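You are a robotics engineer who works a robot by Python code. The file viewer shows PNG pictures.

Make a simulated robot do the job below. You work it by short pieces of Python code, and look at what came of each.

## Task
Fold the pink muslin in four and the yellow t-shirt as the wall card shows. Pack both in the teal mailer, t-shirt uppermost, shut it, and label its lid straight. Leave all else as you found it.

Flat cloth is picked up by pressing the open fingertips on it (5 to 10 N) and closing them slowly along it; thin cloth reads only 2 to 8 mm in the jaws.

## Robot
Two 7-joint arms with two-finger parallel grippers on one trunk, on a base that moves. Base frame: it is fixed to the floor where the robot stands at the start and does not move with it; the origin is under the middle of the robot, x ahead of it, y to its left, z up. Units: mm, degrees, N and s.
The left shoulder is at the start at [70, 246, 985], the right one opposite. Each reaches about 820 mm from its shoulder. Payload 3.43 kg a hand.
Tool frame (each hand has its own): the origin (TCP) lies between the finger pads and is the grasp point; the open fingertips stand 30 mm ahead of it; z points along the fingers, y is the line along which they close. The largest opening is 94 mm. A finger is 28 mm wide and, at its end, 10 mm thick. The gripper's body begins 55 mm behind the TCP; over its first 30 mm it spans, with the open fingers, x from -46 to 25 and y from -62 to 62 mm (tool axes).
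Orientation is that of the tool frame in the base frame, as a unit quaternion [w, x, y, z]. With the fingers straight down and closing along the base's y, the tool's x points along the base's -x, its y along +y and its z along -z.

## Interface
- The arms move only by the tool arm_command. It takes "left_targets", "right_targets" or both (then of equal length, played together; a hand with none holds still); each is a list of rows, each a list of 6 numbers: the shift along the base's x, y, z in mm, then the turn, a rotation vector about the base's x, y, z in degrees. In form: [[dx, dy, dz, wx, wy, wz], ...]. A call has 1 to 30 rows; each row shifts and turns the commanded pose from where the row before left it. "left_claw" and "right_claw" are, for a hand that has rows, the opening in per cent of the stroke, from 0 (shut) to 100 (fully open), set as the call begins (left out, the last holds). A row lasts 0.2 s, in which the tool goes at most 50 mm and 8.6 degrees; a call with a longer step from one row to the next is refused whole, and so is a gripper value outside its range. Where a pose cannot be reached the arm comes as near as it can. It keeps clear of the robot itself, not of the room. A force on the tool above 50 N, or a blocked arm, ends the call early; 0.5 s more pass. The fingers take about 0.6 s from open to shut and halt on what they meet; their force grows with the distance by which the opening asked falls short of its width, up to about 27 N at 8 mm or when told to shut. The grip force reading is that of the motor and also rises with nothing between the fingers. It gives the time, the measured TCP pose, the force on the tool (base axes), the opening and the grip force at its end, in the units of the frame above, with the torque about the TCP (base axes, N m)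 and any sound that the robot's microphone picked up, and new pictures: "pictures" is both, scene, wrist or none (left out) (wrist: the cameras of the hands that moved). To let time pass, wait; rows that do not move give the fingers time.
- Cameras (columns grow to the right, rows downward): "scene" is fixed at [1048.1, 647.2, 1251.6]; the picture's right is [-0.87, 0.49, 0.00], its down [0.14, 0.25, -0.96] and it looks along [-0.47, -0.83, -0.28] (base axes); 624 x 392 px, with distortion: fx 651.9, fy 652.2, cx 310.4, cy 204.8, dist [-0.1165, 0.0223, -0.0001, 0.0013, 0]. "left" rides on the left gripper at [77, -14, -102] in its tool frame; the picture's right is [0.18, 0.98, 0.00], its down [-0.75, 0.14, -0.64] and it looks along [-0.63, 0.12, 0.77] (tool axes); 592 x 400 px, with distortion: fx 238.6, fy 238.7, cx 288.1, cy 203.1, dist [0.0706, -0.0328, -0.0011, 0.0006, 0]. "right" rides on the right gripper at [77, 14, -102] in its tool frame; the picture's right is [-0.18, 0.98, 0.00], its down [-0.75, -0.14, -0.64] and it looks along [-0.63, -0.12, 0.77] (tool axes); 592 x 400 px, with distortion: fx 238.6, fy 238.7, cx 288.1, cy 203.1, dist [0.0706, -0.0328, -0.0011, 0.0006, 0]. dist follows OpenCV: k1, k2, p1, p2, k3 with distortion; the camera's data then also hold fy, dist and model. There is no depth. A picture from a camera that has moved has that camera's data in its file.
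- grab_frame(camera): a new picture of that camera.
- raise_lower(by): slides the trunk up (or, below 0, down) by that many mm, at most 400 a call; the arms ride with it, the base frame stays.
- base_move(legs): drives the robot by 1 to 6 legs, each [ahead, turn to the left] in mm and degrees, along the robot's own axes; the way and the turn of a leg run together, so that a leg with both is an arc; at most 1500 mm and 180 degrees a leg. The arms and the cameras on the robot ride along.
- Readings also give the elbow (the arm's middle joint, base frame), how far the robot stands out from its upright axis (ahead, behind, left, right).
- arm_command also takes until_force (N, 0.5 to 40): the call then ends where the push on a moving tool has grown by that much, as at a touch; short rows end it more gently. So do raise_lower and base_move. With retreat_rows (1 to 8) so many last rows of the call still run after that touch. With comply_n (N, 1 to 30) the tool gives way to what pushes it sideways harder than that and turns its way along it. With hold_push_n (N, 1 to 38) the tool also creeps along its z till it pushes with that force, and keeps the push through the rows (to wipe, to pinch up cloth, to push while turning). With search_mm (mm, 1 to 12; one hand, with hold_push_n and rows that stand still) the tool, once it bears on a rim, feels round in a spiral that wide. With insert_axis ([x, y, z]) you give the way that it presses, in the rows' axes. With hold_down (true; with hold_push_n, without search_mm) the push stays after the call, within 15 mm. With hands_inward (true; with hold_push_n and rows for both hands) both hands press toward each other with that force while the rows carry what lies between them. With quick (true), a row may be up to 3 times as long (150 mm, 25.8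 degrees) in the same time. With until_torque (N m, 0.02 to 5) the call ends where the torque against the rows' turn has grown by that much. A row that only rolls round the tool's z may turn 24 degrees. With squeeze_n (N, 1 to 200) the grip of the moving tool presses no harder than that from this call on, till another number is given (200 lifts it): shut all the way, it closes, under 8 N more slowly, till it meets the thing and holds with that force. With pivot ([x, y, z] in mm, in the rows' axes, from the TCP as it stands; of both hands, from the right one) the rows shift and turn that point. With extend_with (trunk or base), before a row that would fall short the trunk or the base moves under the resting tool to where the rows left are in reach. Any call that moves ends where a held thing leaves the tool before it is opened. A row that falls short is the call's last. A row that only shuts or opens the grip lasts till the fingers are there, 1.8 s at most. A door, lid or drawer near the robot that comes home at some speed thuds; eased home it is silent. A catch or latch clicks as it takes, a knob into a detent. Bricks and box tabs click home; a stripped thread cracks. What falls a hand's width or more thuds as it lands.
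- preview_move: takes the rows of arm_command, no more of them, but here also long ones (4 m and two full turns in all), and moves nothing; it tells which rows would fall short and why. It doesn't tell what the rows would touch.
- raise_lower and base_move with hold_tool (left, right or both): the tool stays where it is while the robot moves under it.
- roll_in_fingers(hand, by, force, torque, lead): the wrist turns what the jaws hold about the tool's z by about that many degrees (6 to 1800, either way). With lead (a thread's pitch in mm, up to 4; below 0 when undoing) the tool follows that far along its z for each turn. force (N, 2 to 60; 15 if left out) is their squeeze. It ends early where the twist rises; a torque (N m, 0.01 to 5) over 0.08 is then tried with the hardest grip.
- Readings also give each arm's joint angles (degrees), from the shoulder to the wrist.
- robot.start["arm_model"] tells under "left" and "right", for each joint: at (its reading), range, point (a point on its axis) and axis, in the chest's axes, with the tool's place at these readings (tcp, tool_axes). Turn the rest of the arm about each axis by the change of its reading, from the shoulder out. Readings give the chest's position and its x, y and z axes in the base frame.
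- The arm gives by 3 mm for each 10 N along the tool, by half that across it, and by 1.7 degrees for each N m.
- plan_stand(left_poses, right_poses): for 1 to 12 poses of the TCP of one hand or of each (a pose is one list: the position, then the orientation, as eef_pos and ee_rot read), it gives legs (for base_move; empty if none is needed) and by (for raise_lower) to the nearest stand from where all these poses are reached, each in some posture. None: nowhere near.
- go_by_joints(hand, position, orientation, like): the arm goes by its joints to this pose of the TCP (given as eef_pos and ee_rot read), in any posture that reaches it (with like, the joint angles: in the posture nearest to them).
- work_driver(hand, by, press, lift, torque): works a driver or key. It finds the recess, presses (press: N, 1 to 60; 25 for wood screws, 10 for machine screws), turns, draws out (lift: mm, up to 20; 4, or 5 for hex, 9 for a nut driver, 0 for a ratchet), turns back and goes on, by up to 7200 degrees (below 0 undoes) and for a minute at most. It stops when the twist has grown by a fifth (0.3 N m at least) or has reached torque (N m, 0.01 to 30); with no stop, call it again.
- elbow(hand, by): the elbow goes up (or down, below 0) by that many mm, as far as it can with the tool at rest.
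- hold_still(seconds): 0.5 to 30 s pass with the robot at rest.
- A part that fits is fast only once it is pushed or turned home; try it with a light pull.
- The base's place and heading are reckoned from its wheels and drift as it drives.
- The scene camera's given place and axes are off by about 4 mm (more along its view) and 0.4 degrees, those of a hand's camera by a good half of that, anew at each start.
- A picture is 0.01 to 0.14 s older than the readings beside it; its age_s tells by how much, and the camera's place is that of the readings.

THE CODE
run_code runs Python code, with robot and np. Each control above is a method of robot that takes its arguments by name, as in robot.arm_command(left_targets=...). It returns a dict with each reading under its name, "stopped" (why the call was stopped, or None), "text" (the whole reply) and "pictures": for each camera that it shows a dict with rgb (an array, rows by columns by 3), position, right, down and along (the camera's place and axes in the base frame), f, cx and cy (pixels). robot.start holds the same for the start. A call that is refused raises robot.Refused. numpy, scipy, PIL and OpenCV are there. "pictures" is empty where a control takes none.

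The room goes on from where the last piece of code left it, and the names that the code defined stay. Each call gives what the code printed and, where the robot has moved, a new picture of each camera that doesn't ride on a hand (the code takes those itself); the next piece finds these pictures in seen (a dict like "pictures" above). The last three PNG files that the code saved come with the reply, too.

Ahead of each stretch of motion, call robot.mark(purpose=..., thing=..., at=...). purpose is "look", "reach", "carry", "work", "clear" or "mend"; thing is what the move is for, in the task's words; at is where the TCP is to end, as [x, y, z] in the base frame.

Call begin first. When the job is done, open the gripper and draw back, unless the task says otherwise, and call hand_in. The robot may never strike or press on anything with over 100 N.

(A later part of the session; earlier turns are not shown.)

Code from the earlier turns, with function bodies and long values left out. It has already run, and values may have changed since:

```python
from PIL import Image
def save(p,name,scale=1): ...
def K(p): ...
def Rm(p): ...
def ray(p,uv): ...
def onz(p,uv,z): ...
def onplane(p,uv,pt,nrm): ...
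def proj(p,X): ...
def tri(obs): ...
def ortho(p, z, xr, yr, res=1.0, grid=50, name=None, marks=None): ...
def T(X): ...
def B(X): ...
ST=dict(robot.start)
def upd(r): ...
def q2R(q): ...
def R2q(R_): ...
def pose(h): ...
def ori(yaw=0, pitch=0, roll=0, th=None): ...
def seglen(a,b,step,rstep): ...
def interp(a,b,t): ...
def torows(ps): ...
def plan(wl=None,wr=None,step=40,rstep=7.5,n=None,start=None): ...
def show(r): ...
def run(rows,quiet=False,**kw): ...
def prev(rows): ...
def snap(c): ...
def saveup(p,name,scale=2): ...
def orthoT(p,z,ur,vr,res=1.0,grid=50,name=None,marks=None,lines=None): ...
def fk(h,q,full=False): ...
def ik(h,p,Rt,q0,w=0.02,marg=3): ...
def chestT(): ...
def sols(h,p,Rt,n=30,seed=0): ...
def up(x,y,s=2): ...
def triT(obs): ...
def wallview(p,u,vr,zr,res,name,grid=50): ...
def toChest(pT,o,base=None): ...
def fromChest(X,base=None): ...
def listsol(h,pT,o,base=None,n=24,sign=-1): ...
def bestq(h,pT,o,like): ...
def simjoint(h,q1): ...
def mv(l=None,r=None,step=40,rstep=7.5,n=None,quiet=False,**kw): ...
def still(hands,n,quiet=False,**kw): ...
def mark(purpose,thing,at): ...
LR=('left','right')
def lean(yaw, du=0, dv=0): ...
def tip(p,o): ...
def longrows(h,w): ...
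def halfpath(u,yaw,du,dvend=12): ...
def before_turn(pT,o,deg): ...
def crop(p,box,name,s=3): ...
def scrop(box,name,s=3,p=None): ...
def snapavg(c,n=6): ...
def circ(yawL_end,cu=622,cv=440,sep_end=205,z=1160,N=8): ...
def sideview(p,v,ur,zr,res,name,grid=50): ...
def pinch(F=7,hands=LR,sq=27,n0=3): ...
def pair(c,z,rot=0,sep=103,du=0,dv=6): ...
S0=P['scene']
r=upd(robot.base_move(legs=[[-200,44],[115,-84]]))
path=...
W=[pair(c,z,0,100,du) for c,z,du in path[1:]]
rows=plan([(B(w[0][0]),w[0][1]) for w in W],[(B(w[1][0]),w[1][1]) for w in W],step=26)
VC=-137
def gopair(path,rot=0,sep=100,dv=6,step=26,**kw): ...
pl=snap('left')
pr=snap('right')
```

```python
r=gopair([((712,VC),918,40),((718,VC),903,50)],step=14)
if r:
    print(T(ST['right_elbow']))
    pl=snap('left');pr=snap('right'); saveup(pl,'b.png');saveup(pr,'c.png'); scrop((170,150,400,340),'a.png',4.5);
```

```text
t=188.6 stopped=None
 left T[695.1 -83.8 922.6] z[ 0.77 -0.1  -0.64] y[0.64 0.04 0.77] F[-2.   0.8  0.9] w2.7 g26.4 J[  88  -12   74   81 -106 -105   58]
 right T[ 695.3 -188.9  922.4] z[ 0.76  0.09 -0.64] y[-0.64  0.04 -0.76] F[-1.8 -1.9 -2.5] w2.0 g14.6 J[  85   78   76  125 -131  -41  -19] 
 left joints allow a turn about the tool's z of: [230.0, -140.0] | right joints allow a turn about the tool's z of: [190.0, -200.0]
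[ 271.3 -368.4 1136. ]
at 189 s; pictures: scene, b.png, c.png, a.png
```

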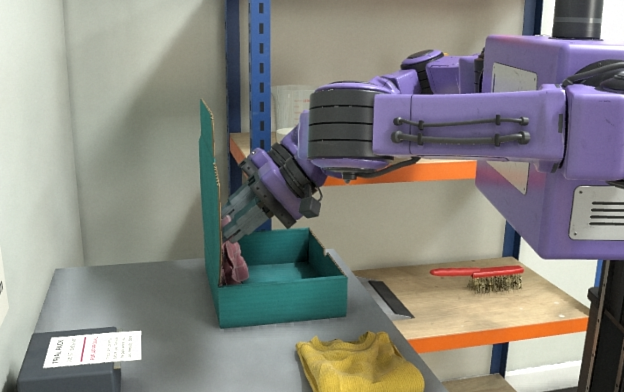

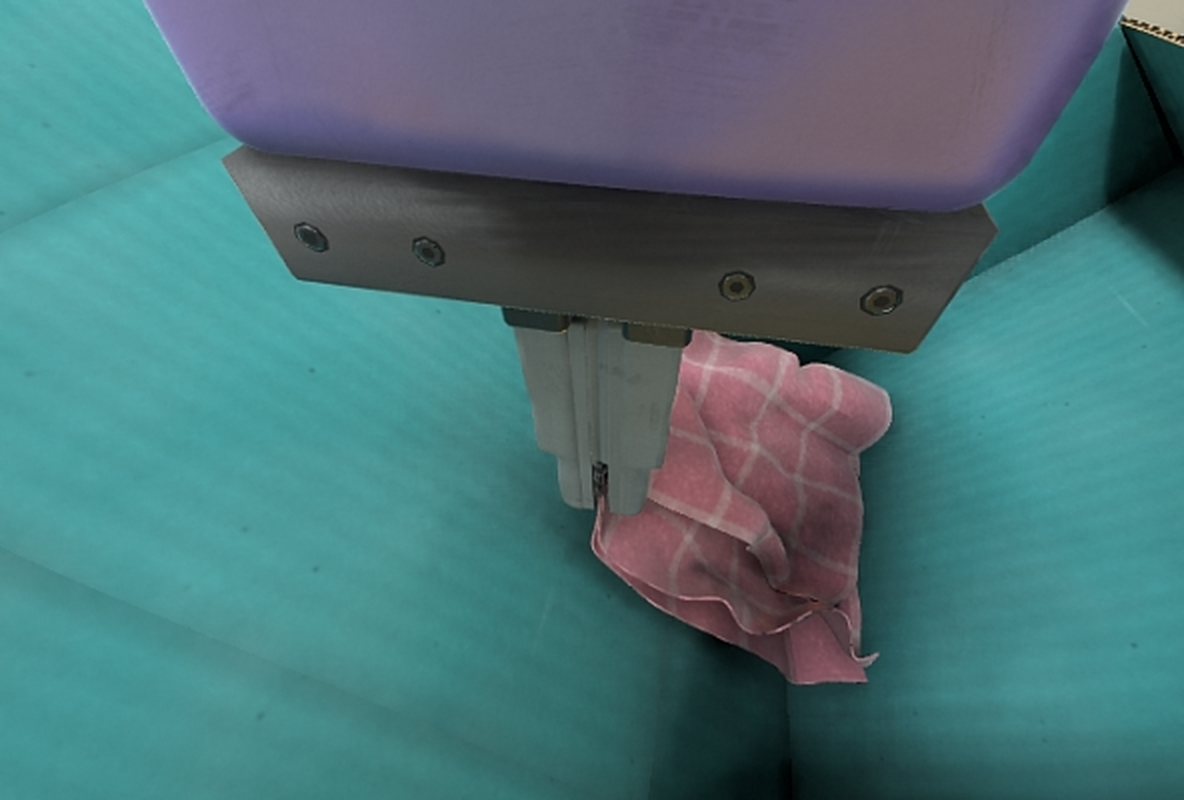

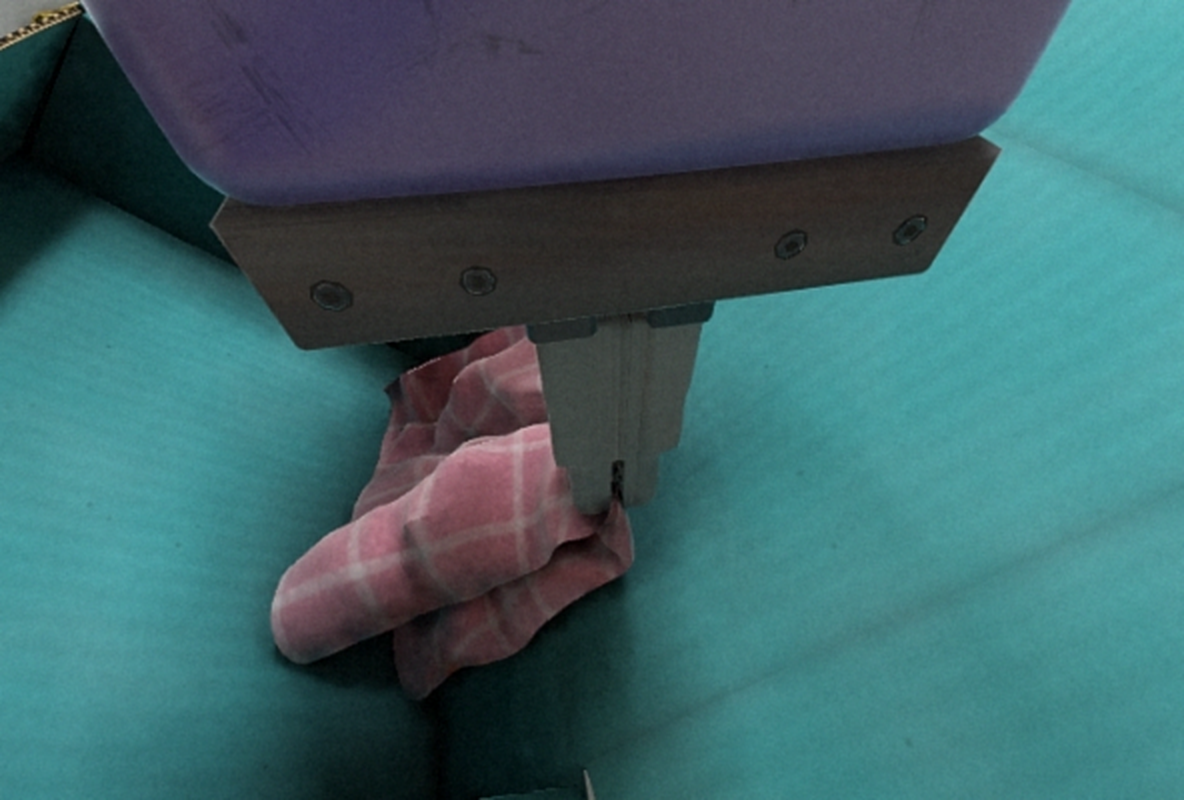

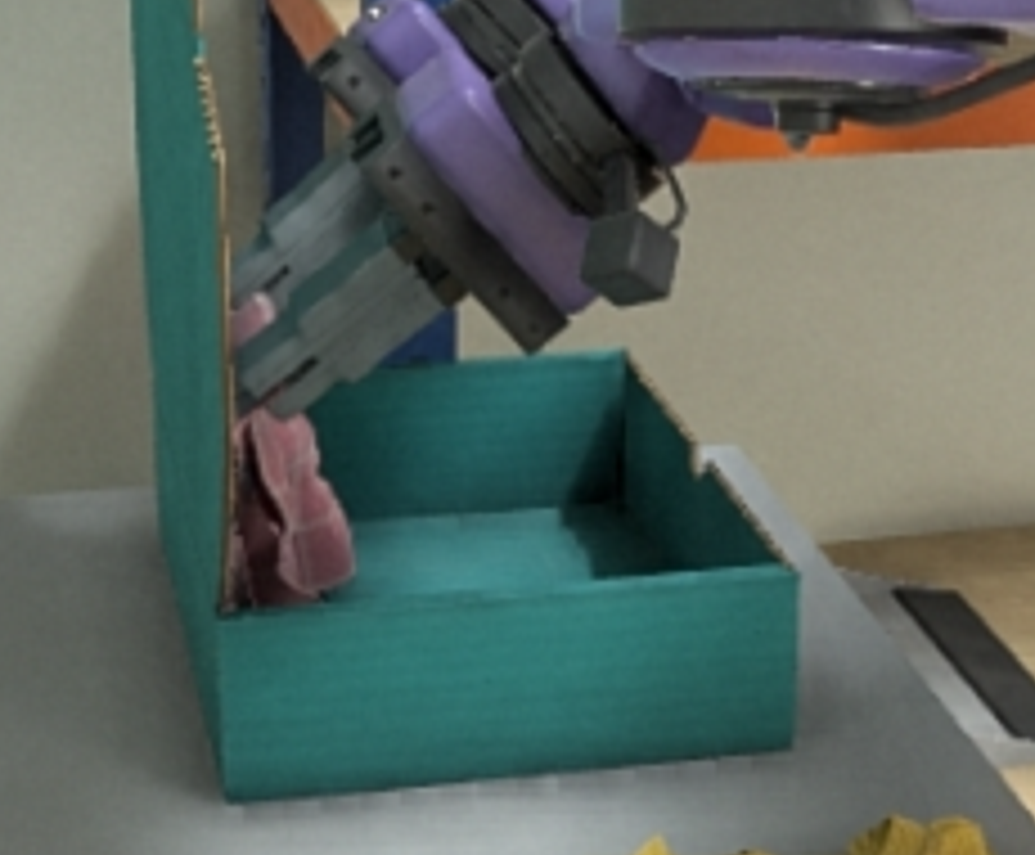

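```python
r=gopair([((700,VC),895,48),((670,VC),886,44),((640,VC),868,36),((612,VC),841,24),((592,VC),815,13),((581,VC),800,6)],step=16)
if r:
    print(T(ST['right_elbow']))
    pl=snap('left');pr=snap('right'); saveup(pl,'b.png');saveup(pr,'c.png')
    a=orthoT(pl,792,(520,760),(-280,10),0.45,25);b=orthoT(pr,792,(520,760),(-280,10),0.45,25)
    Image.fromarray(np.hstack([a,b])).save('o1.png')
```

```text
t=191.2 stopped=None
 left T[577.8 -84.8 829. ] z[ 0.1  -0.1  -0.99] y[0.99 0.   0.1 ] F[-0.6  0.5  1. ] w2.6 g26.2 J[ 72 -10  84  78 -85 -95  42]
 right T[ 577.4 -190.3  829.7] z[ 0.11  0.11 -0.99] y[-0.99  0.   -0.11] F[-0.2  0.2 -0.5] w2.0 g14.8 J[ 87  75  69 121 -81 -73 -35] 
 left joints allow a turn about the tool's z of: [210.0, -130.0] | right joints allow a turn about the tool's z of: [200.0, -130.0]
[ 284.7 -367.6 1136. ]
at 191 s; pictures: scene, b.png, c.png, o1.png
```

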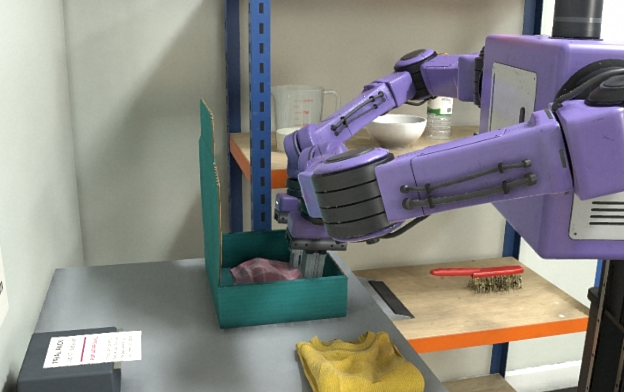

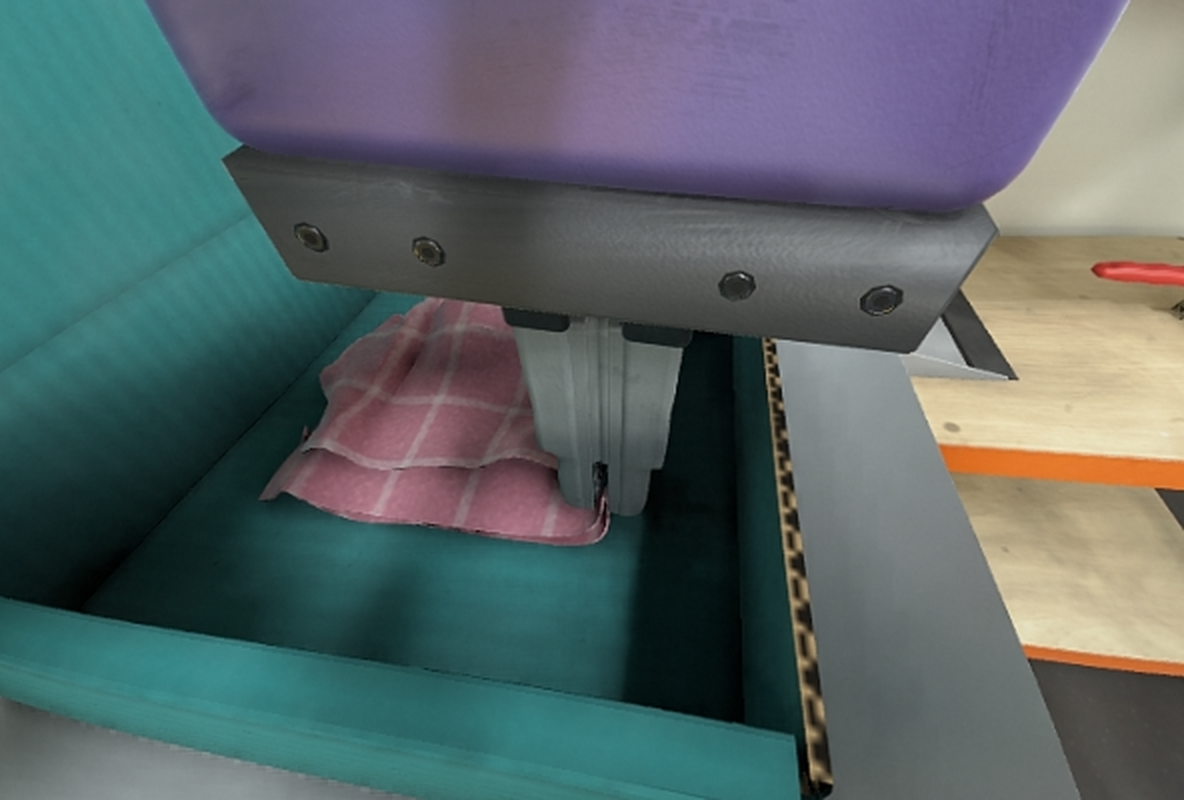

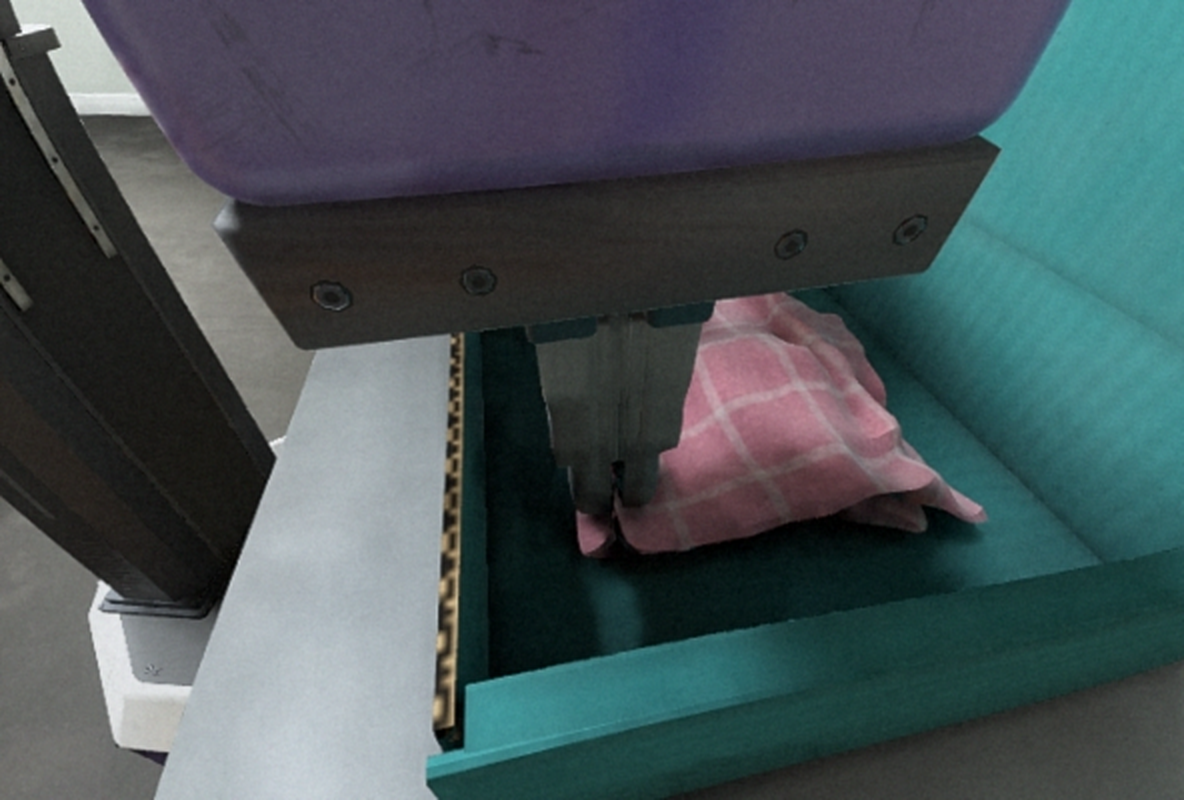

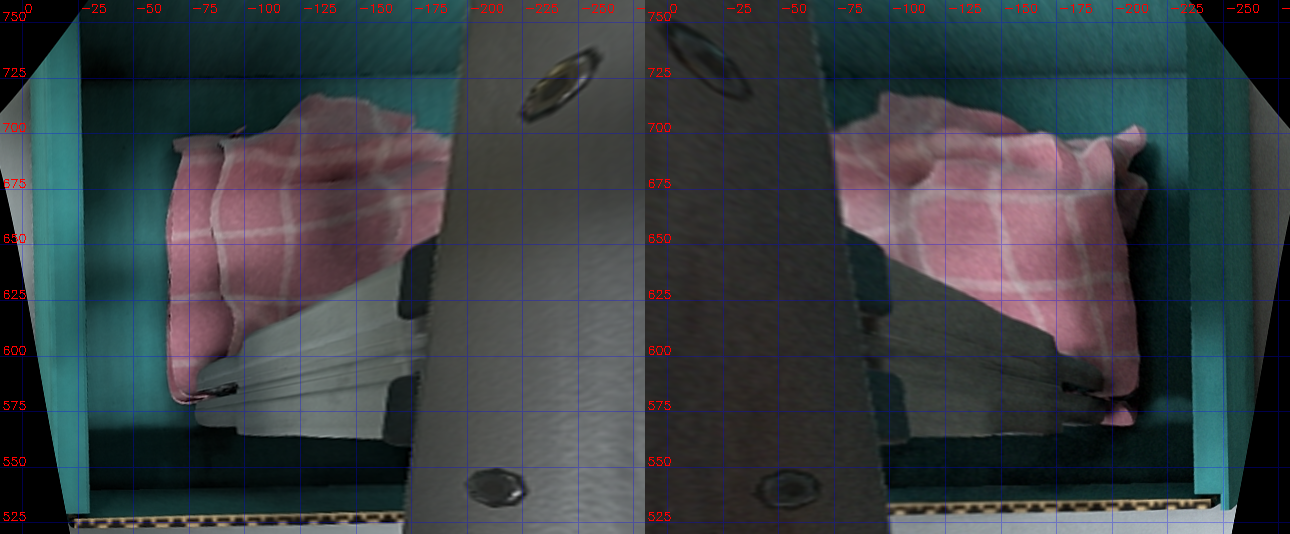

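```python
mark("clear","pink muslin",[590,VC+60,950])
gopair([((580,VC),798,3)],step=2,left_claw=17,right_claw=17,quiet=True)
gopair([((580,VC),835,3),((585,VC+15),900,0)],step=20)
pl=snapavg('left',3);pr=snapavg('right',3); saveup(pl,'b.png');saveup(pr,'c.png')
a=orthoT(pl,795,(520,760),(-280,10),0.45,25);b=orthoT(pr,795,(520,760),(-280,10),0.45,25)
Image.fromarray(np.hstack([a,b])).save('o1.png')
```

```text
t=193.9 stopped=None
 left T[584.5 -69.5 930.3] z[-0.   -0.1  -0.99] y[ 1. -0. -0.] F[-1.1 -0.2 -0.2] w15.6 g0.1 J[  81   -5   93   84  -67 -105   45]
 right T[ 584.9 -175.3  930. ] z[-0.    0.1  -0.99] y[-1. -0.  0.] F[-0.   0.7 -0.5] w16.0 g0.0 J[ 98  72  76 122 -58 -96 -26] 
 left joints allow a turn about the tool's z of: [220.0, -150.0] | right joints allow a turn about the tool's z of: [200.0, -150.0]
at 194 s; pictures: scene, b.png, c.png, o1.png
```

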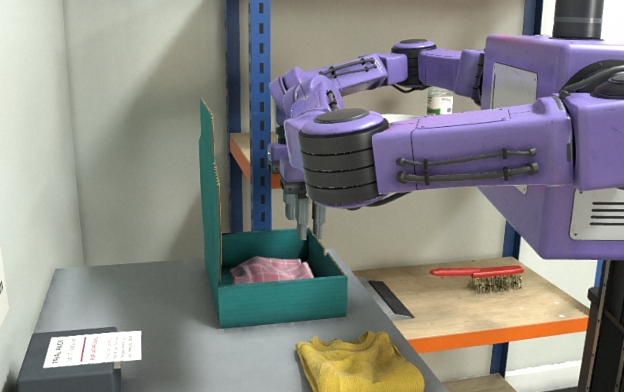

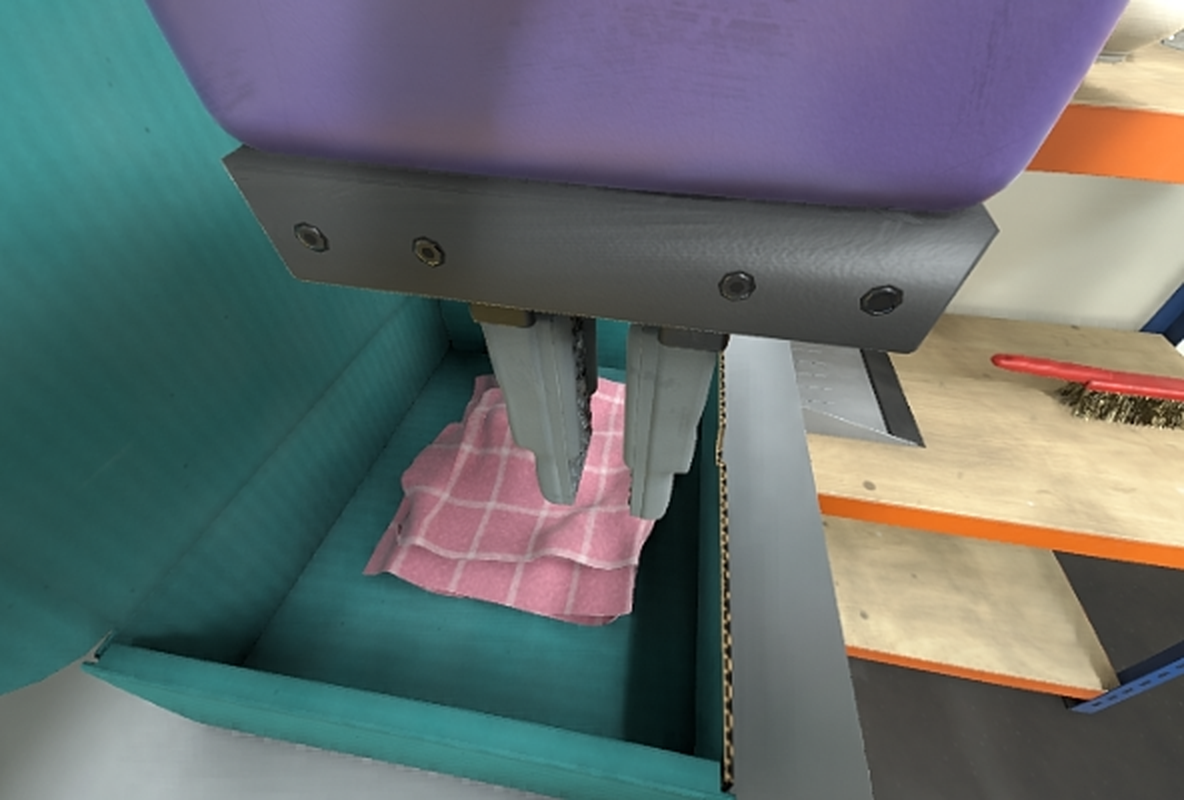

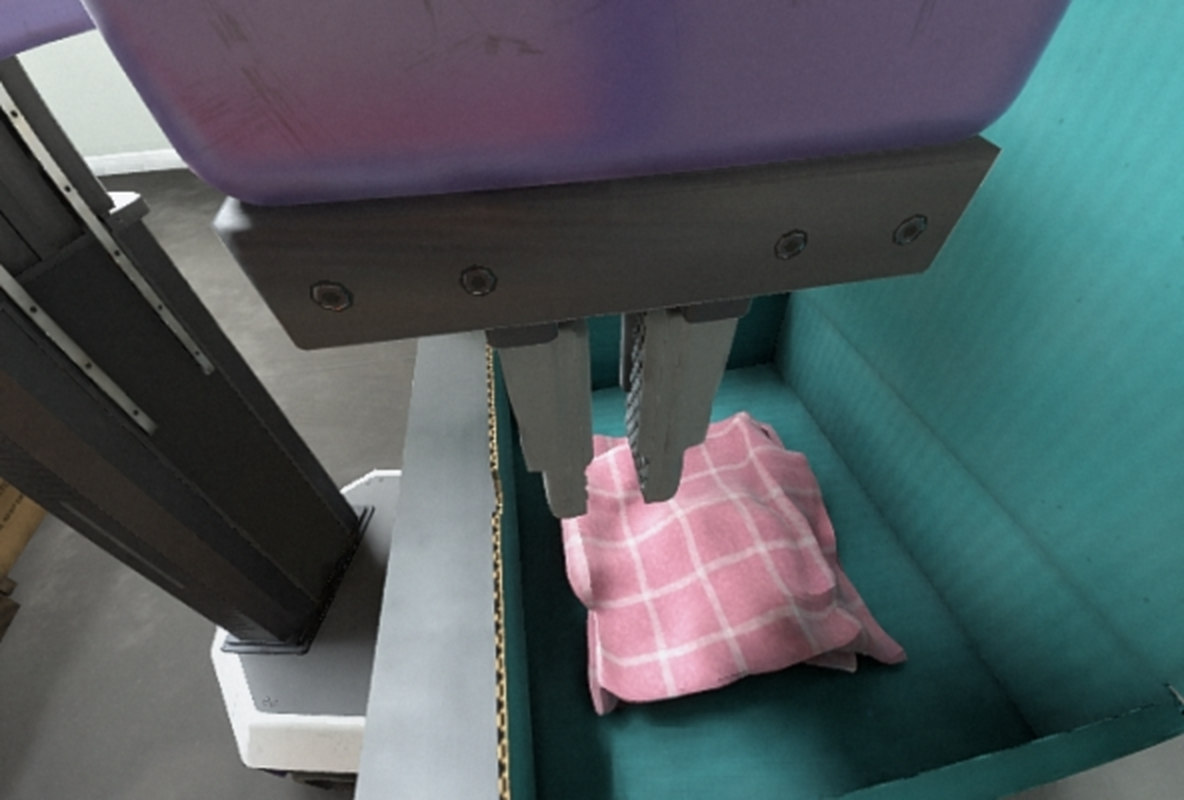

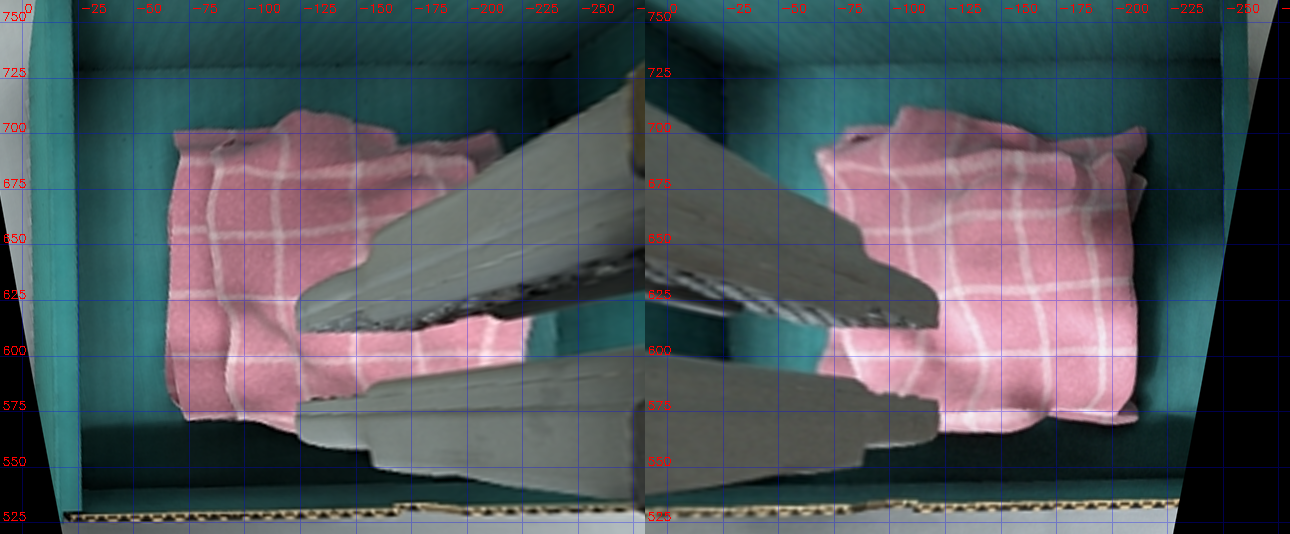

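```python
oL=lean(0,8,3); oR=lean(180,-5,3)
wl=[([550,40,925],lean(-60,3,-5)),([515,150,900],lean(-20,7,0)),tip((517,120,845),oL)]
wr=[([595,-90,930],lean(105,0,5)),([615,55,915],lean(140,-2,4)),tip((621,120,845),oR)]
rows=plan([(B(p),o) for p,o in wl],[(B(p),o) for p,o in wr],step=40)
rr=prev(rows)
if 'every row' in rr['text']:
    mark("reach","yellow t-shirt, collar and hem end",[519,118,818])
    run(rows,left_claw=54,right_claw=54)
    pl=snapavg('left',3);pr=snapavg('right',3); saveup(pl,'b.png');saveup(pr,'c.png')
    a=orthoT(pl,792,(460,690),(50,280),0.38,25);b=orthoT(pr,792,(460,690),(50,280),0.38,25)
    Image.fromarray(np.hstack([a,b])).save('o1.png')
```

```text
every row is in reach
t=197.4 stopped=None
 left T[513.7 118.6 873.5] z[ 0.14  0.05 -0.99] y[-0.    1.    0.05] F[-0.4  0.1  0.3] w50.7 g0.1 J[ 93  16  71 128 -74 -97 157]
 right T[623.1 119.4 875.4] z[-0.09  0.06 -0.99] y[-0.   -1.   -0.06] F[-0.2  0.5  0.3] w51.0 g0.0 J[ 82  17  84 102 -64 -99 -78] 
 left joints allow a turn about the tool's z of: [350.0, -20.0] | right joints allow a turn about the tool's z of: [300.0, -100.0]
at 197 s; pictures: scene, b.png, c.png, o1.png
```

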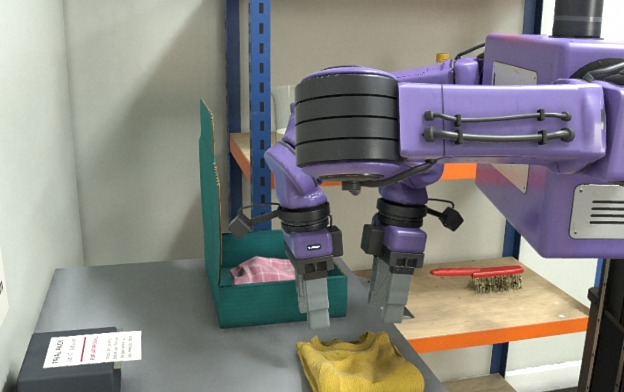

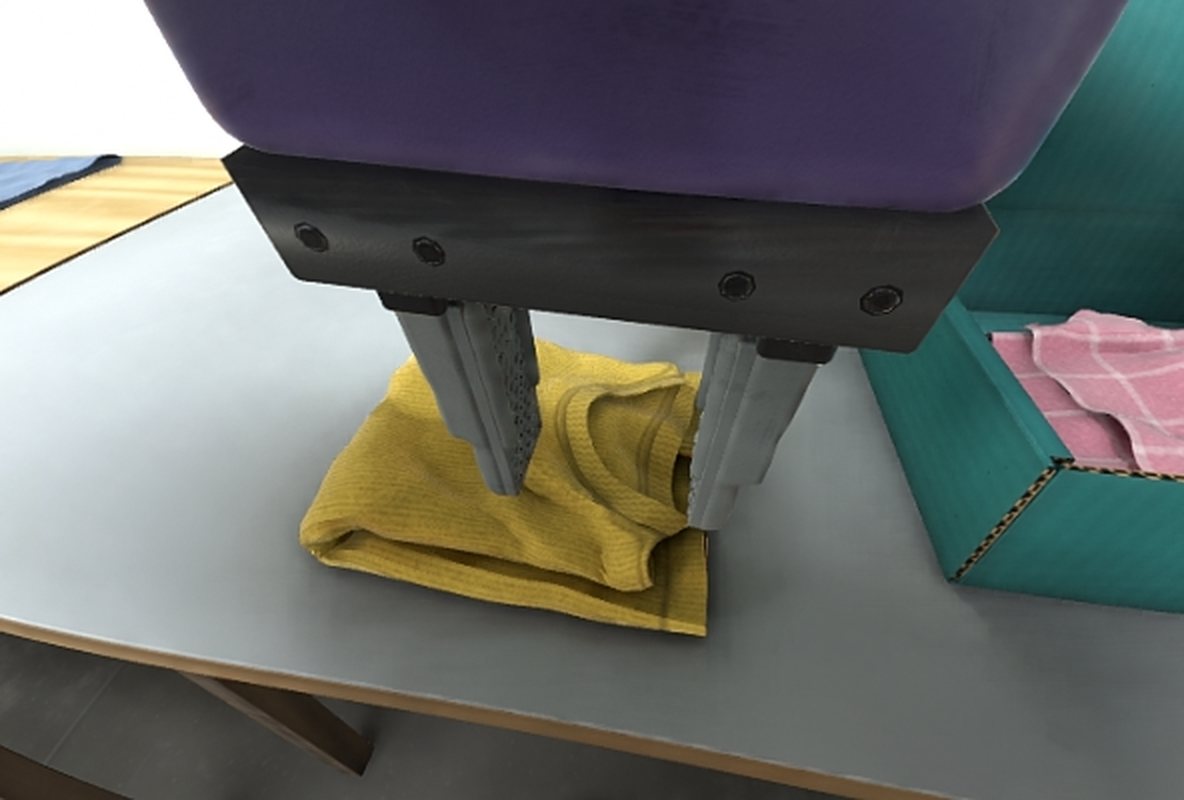

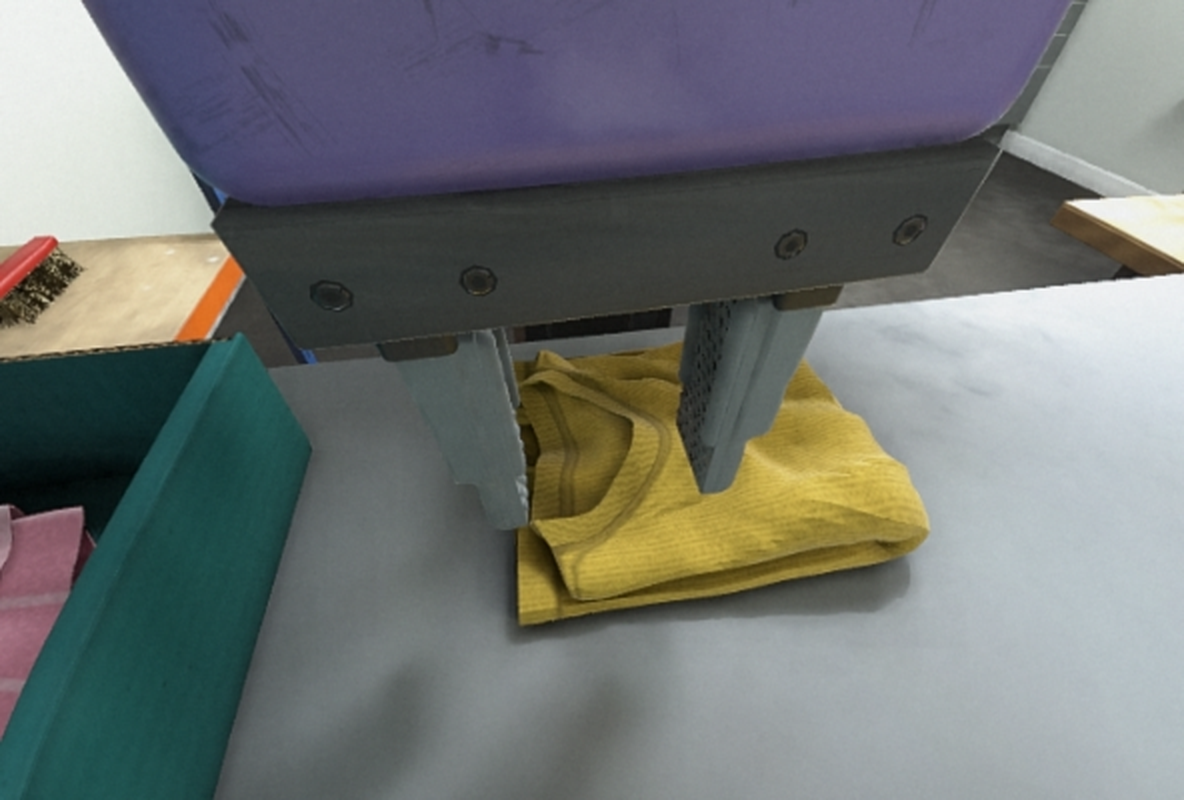

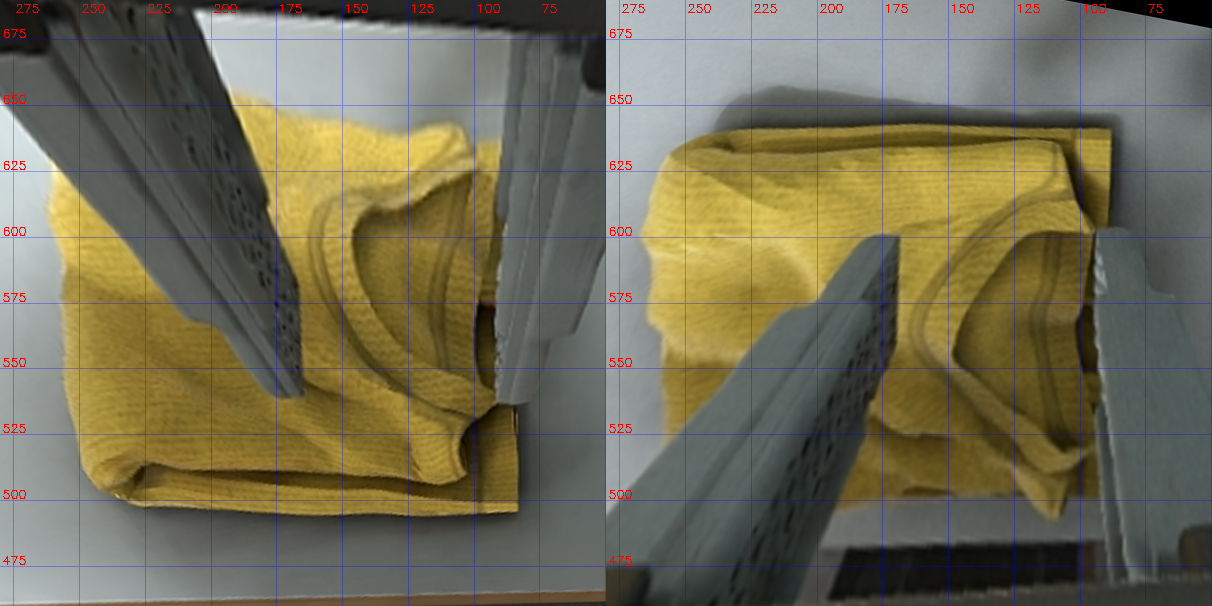

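```python
mv([tip((518,123,792),oL)],[tip((621,126,792),oR)],step=18,quiet=True)
still(LR,4,hold_push_n=9)
for h in LR:
    if abs(ST[h+'_ft_force'][2]-9)>1.8: still([h],3,hold_push_n=9)
pl=snap('left');pr=snap('right')
a0=np.hstack([np.asarray(crop(pl,(350,330,850,680),None,1.2)),np.asarray(crop(pr,(380,330,880,680),None,1.2))]); Image.fromarray(a0).save('a.png')
still(LR,6,hold_push_n=9,squeeze_n=27,left_claw=0,right_claw=0)
pl=snap('left');pr=snap('right'); saveup(pl,'b.png');saveup(pr,'c.png')
```

```text
t=199.6 stopped=None
 left T[513.6 121.7 818.9] z[ 0.14  0.05 -0.99] y[-0.    1.    0.05] F[-0.4  0.6  3.5] w50.7 g0.1 J[ 87  15  66 124 -84 -94 156]
 right T[623.  124.4 817.7] z[-0.09  0.05 -0.99] y[-0.01 -1.   -0.05] F[-0.4 -0.2  5.2] w51.0 g0.2 J[ 76  14  81  97 -71 -94 -81] 
 left joints allow a turn about the tool's z of: [330.0, -10.0] | right joints allow a turn about the tool's z of: [300.0, -90.0]
t=200.6 stopped=None
 left T[513.9 121.8 817.8] z[ 0.14  0.05 -0.99] y[0.   1.   0.05] F[-1.  -0.1  7.3] w50.7 g0.0 J[ 87  15  65 124 -84 -93 156]
 right T[622.8 124.5 817.6] z[-0.09  0.05 -1.  ] y[-0.01 -1.   -0.05] F[-0.1  0.4  5.4] w51.0 g0.0 J[ 76  14  81  97 -71 -94 -81] 
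 left joints allow a turn about the tool's z of: [330.0, -10.0]
t=201.6 stopped=None
 left T[513.7 121.7 817.8] z[ 0.14  0.05 -0.99] y[0.   1.   0.05] F[-0.   0.4  7.4] w50.7 g0.1 J[ 87  15  65 124 -84 -93 156]
 right T[622.9 124.6 816.9] z[-0.09  0.05 -1.  ] y[-0.01 -1.   -0.05] F[-0.4 -0.5  8.9] w51.0 g0.1 J[ 76  14  80  97 -71 -94 -81] 
 right joints allow a turn about the tool's z of: [300.0, -90.0]
t=203.9 stopped=None
 left T[513.6 121.8 818. ] z[ 0.15  0.05 -0.99] y[-0.    1.    0.05] F[-0.6  1.2  8.7] w10.4 g27.5 J[ 87  14  65 124 -84 -93 156]
 right T[622.5 125.7 817.7] z[-0.08  0.06 -0.99] y[ 0.   -1.   -0.06] F[-0.8  1.1  8.9] w10.9 g25.3 J[ 76  15  81  97 -72 -93 -82] 
 left joints allow a turn about the tool's z of: [330.0, -10.0] | right joints allow a turn about the tool's z of: [300.0, -90.0]
at 204 s; pictures: scene, a.png, b.png, c.png
```

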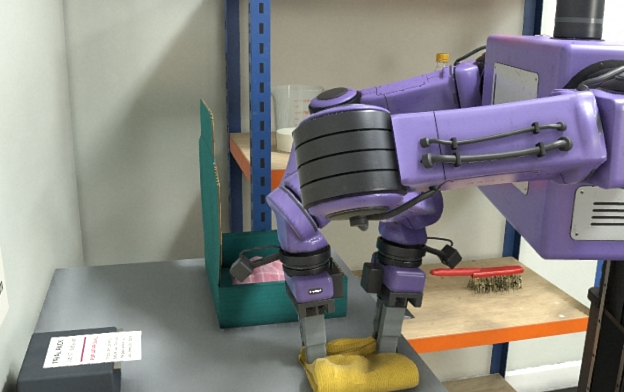

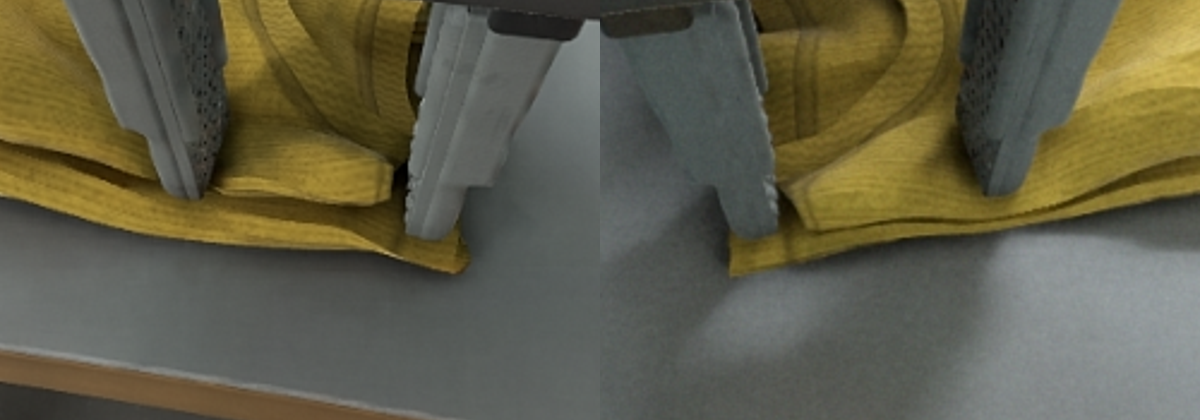

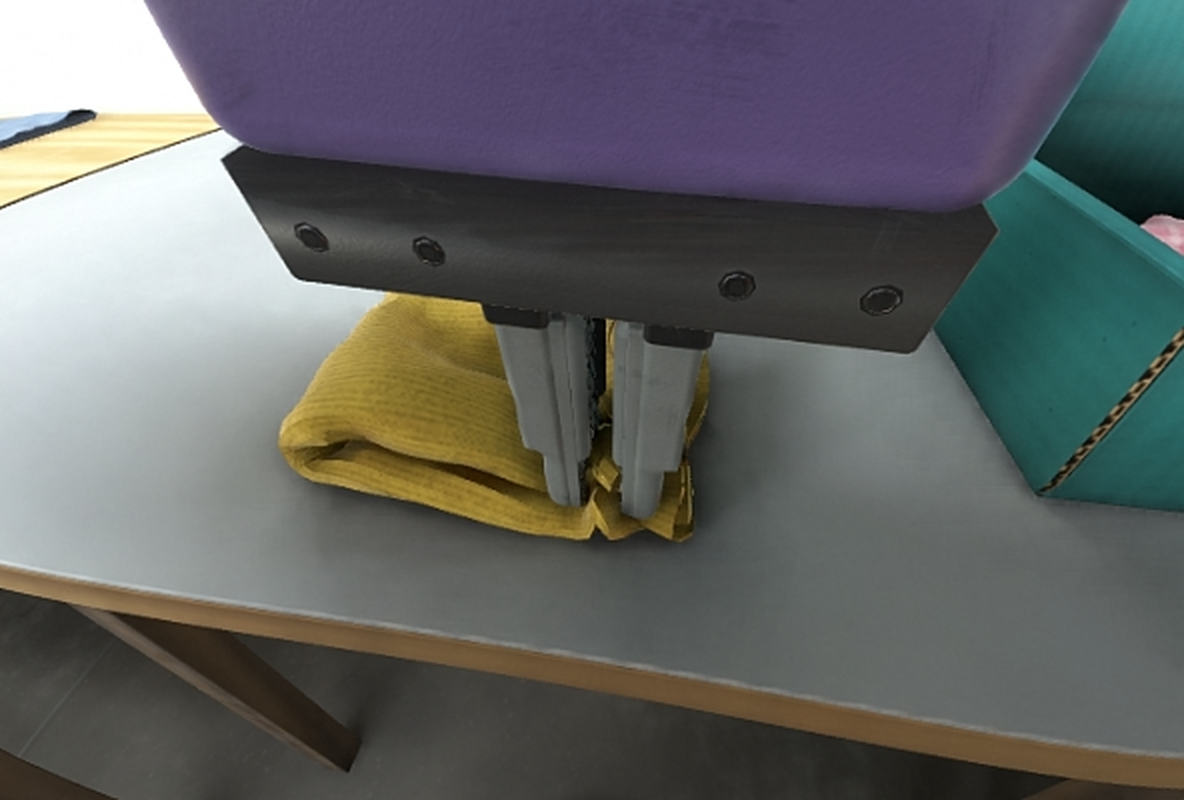

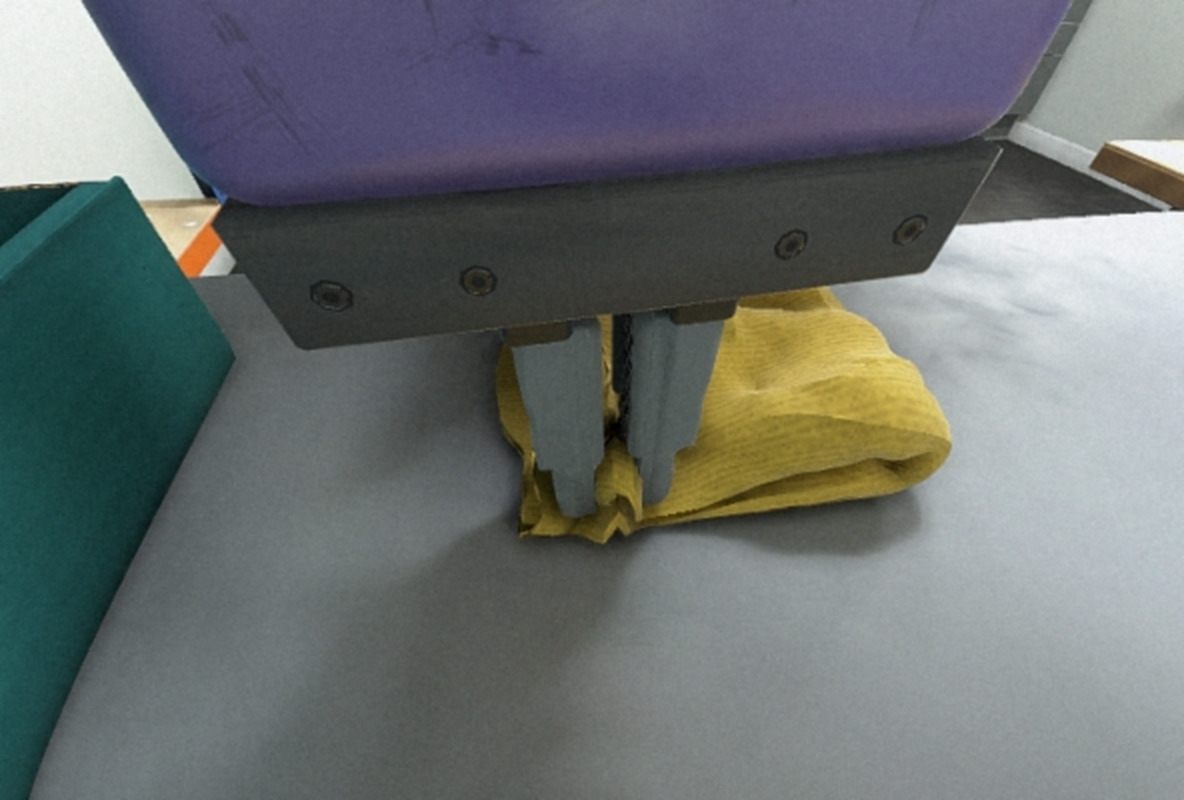

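```python
mark("carry","yellow t-shirt",[610,VC+50,840])
mv([tip((518,138,835),oL),tip((520,155,900),oL)],[tip((621,141,835),oR),tip((622,157,900),oR)],step=22,squeeze_n=200)
pl=snap('left');pr=snap('right'); saveup(pl,'b.png');saveup(pr,'c.png')
```

```text
t=205.6 stopped=None
 left T[515.7 154.2 926.9] z[ 0.14  0.05 -0.99] y[-0.01  1.    0.05] F[-0.3 -0.1  0.5] w9.9 g26.3 J[102  24  74 136 -65 -98 156]
 right T[624.2 155.  926.1] z[-0.09  0.05 -0.99] y[-0.   -1.   -0.05] F[-0.6  0.8 -0.3] w10.5 g24.3 J[  88   11   86   99  -56 -102  -74] 
 left joints allow a turn about the tool's z of: [360.0, -20.0] | right joints allow a turn about the tool's z of: [280.0, -130.0]
at 206 s; pictures: scene, b.png, c.png
```

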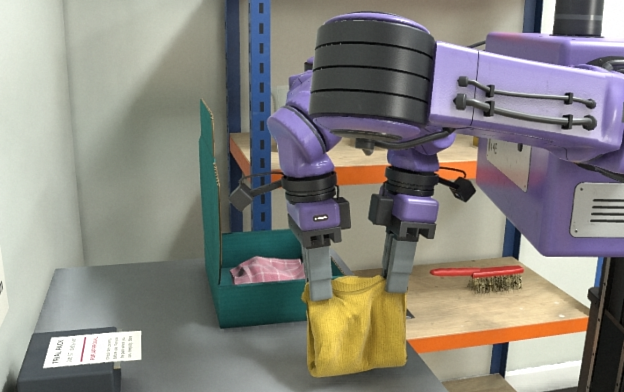

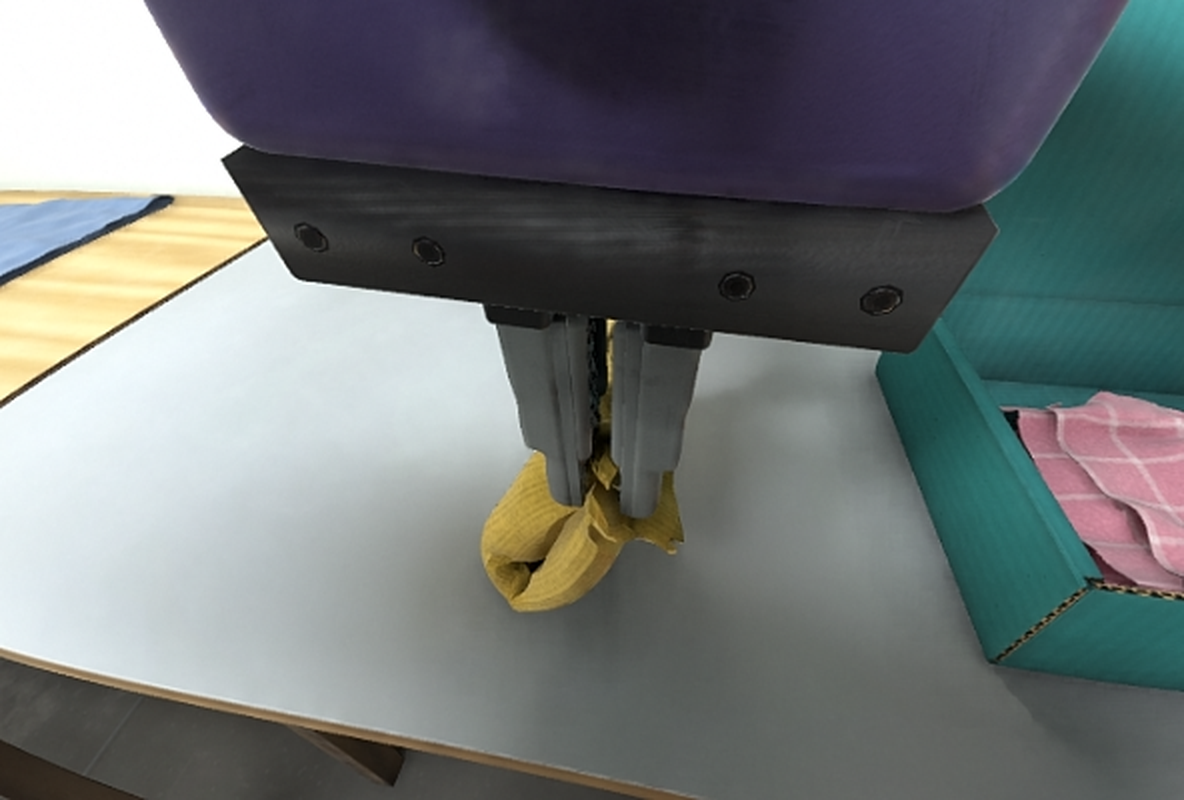

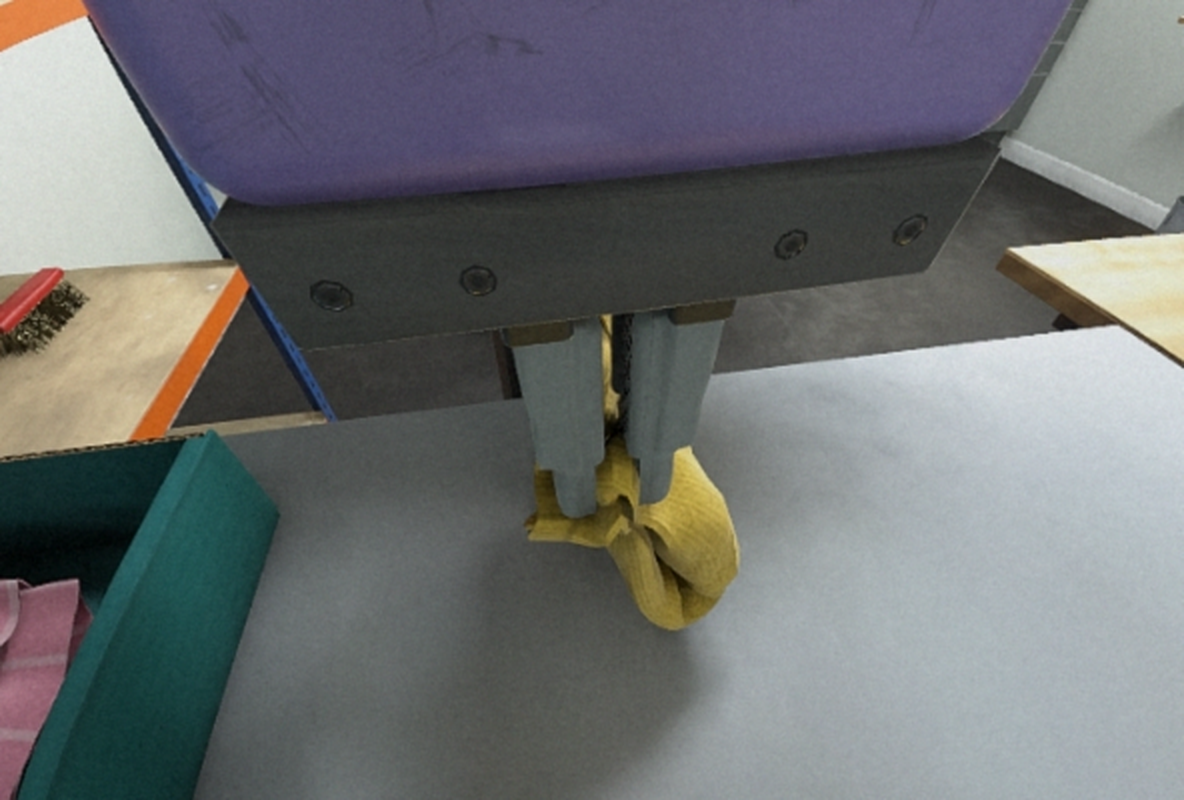

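```python
VC=-136
W=[pair((572,125),955,70,103,3,6.5),pair((585,35),980,35,103,5,6.5),pair((630,-70),980,4,103,10,6.5),pair((675,VC),955,0,103,20,6.5),pair((692,VC),912,0,103,28,6.5)]
rows=plan([(B(w[0][0]),w[0][1]) for w in W],[(B(w[1][0]),w[1][1]) for w in W],step=32); print(len(rows['left_targets']))
rr=prev(rows)
if 'every row' in rr['text']:
    run(rows)
    pl=snap('left');pr=snap('right'); saveup(pl,'b.png');saveup(pr,'c.png'); scrop((170,150,400,340),'a.png',4.5);
```

```text
16
every row is in reach
t=209.9 stopped=None
 left T[678.4 -81.6 938.5] z[ 0.47 -0.1  -0.88] y[0.88 0.02 0.47] F[-1.4 -0.4  1.5] w8.3 g22.6 J[  82   -7   91   80  -92 -108   45]
 right T[ 678.1 -191.1  938. ] z[ 0.47  0.11 -0.88] y[-0.88  0.03 -0.47] F[-1.2 -0.2 -1.9] w9.2 g20.4 J[ 96  74  76 119 -86 -65 -36] 
 left joints allow a turn about the tool's z of: [210.0, -130.0] | right joints allow a turn about the tool's z of: [200.0, -130.0]
at 211 s; pictures: scene, b.png, c.png, a.png
```

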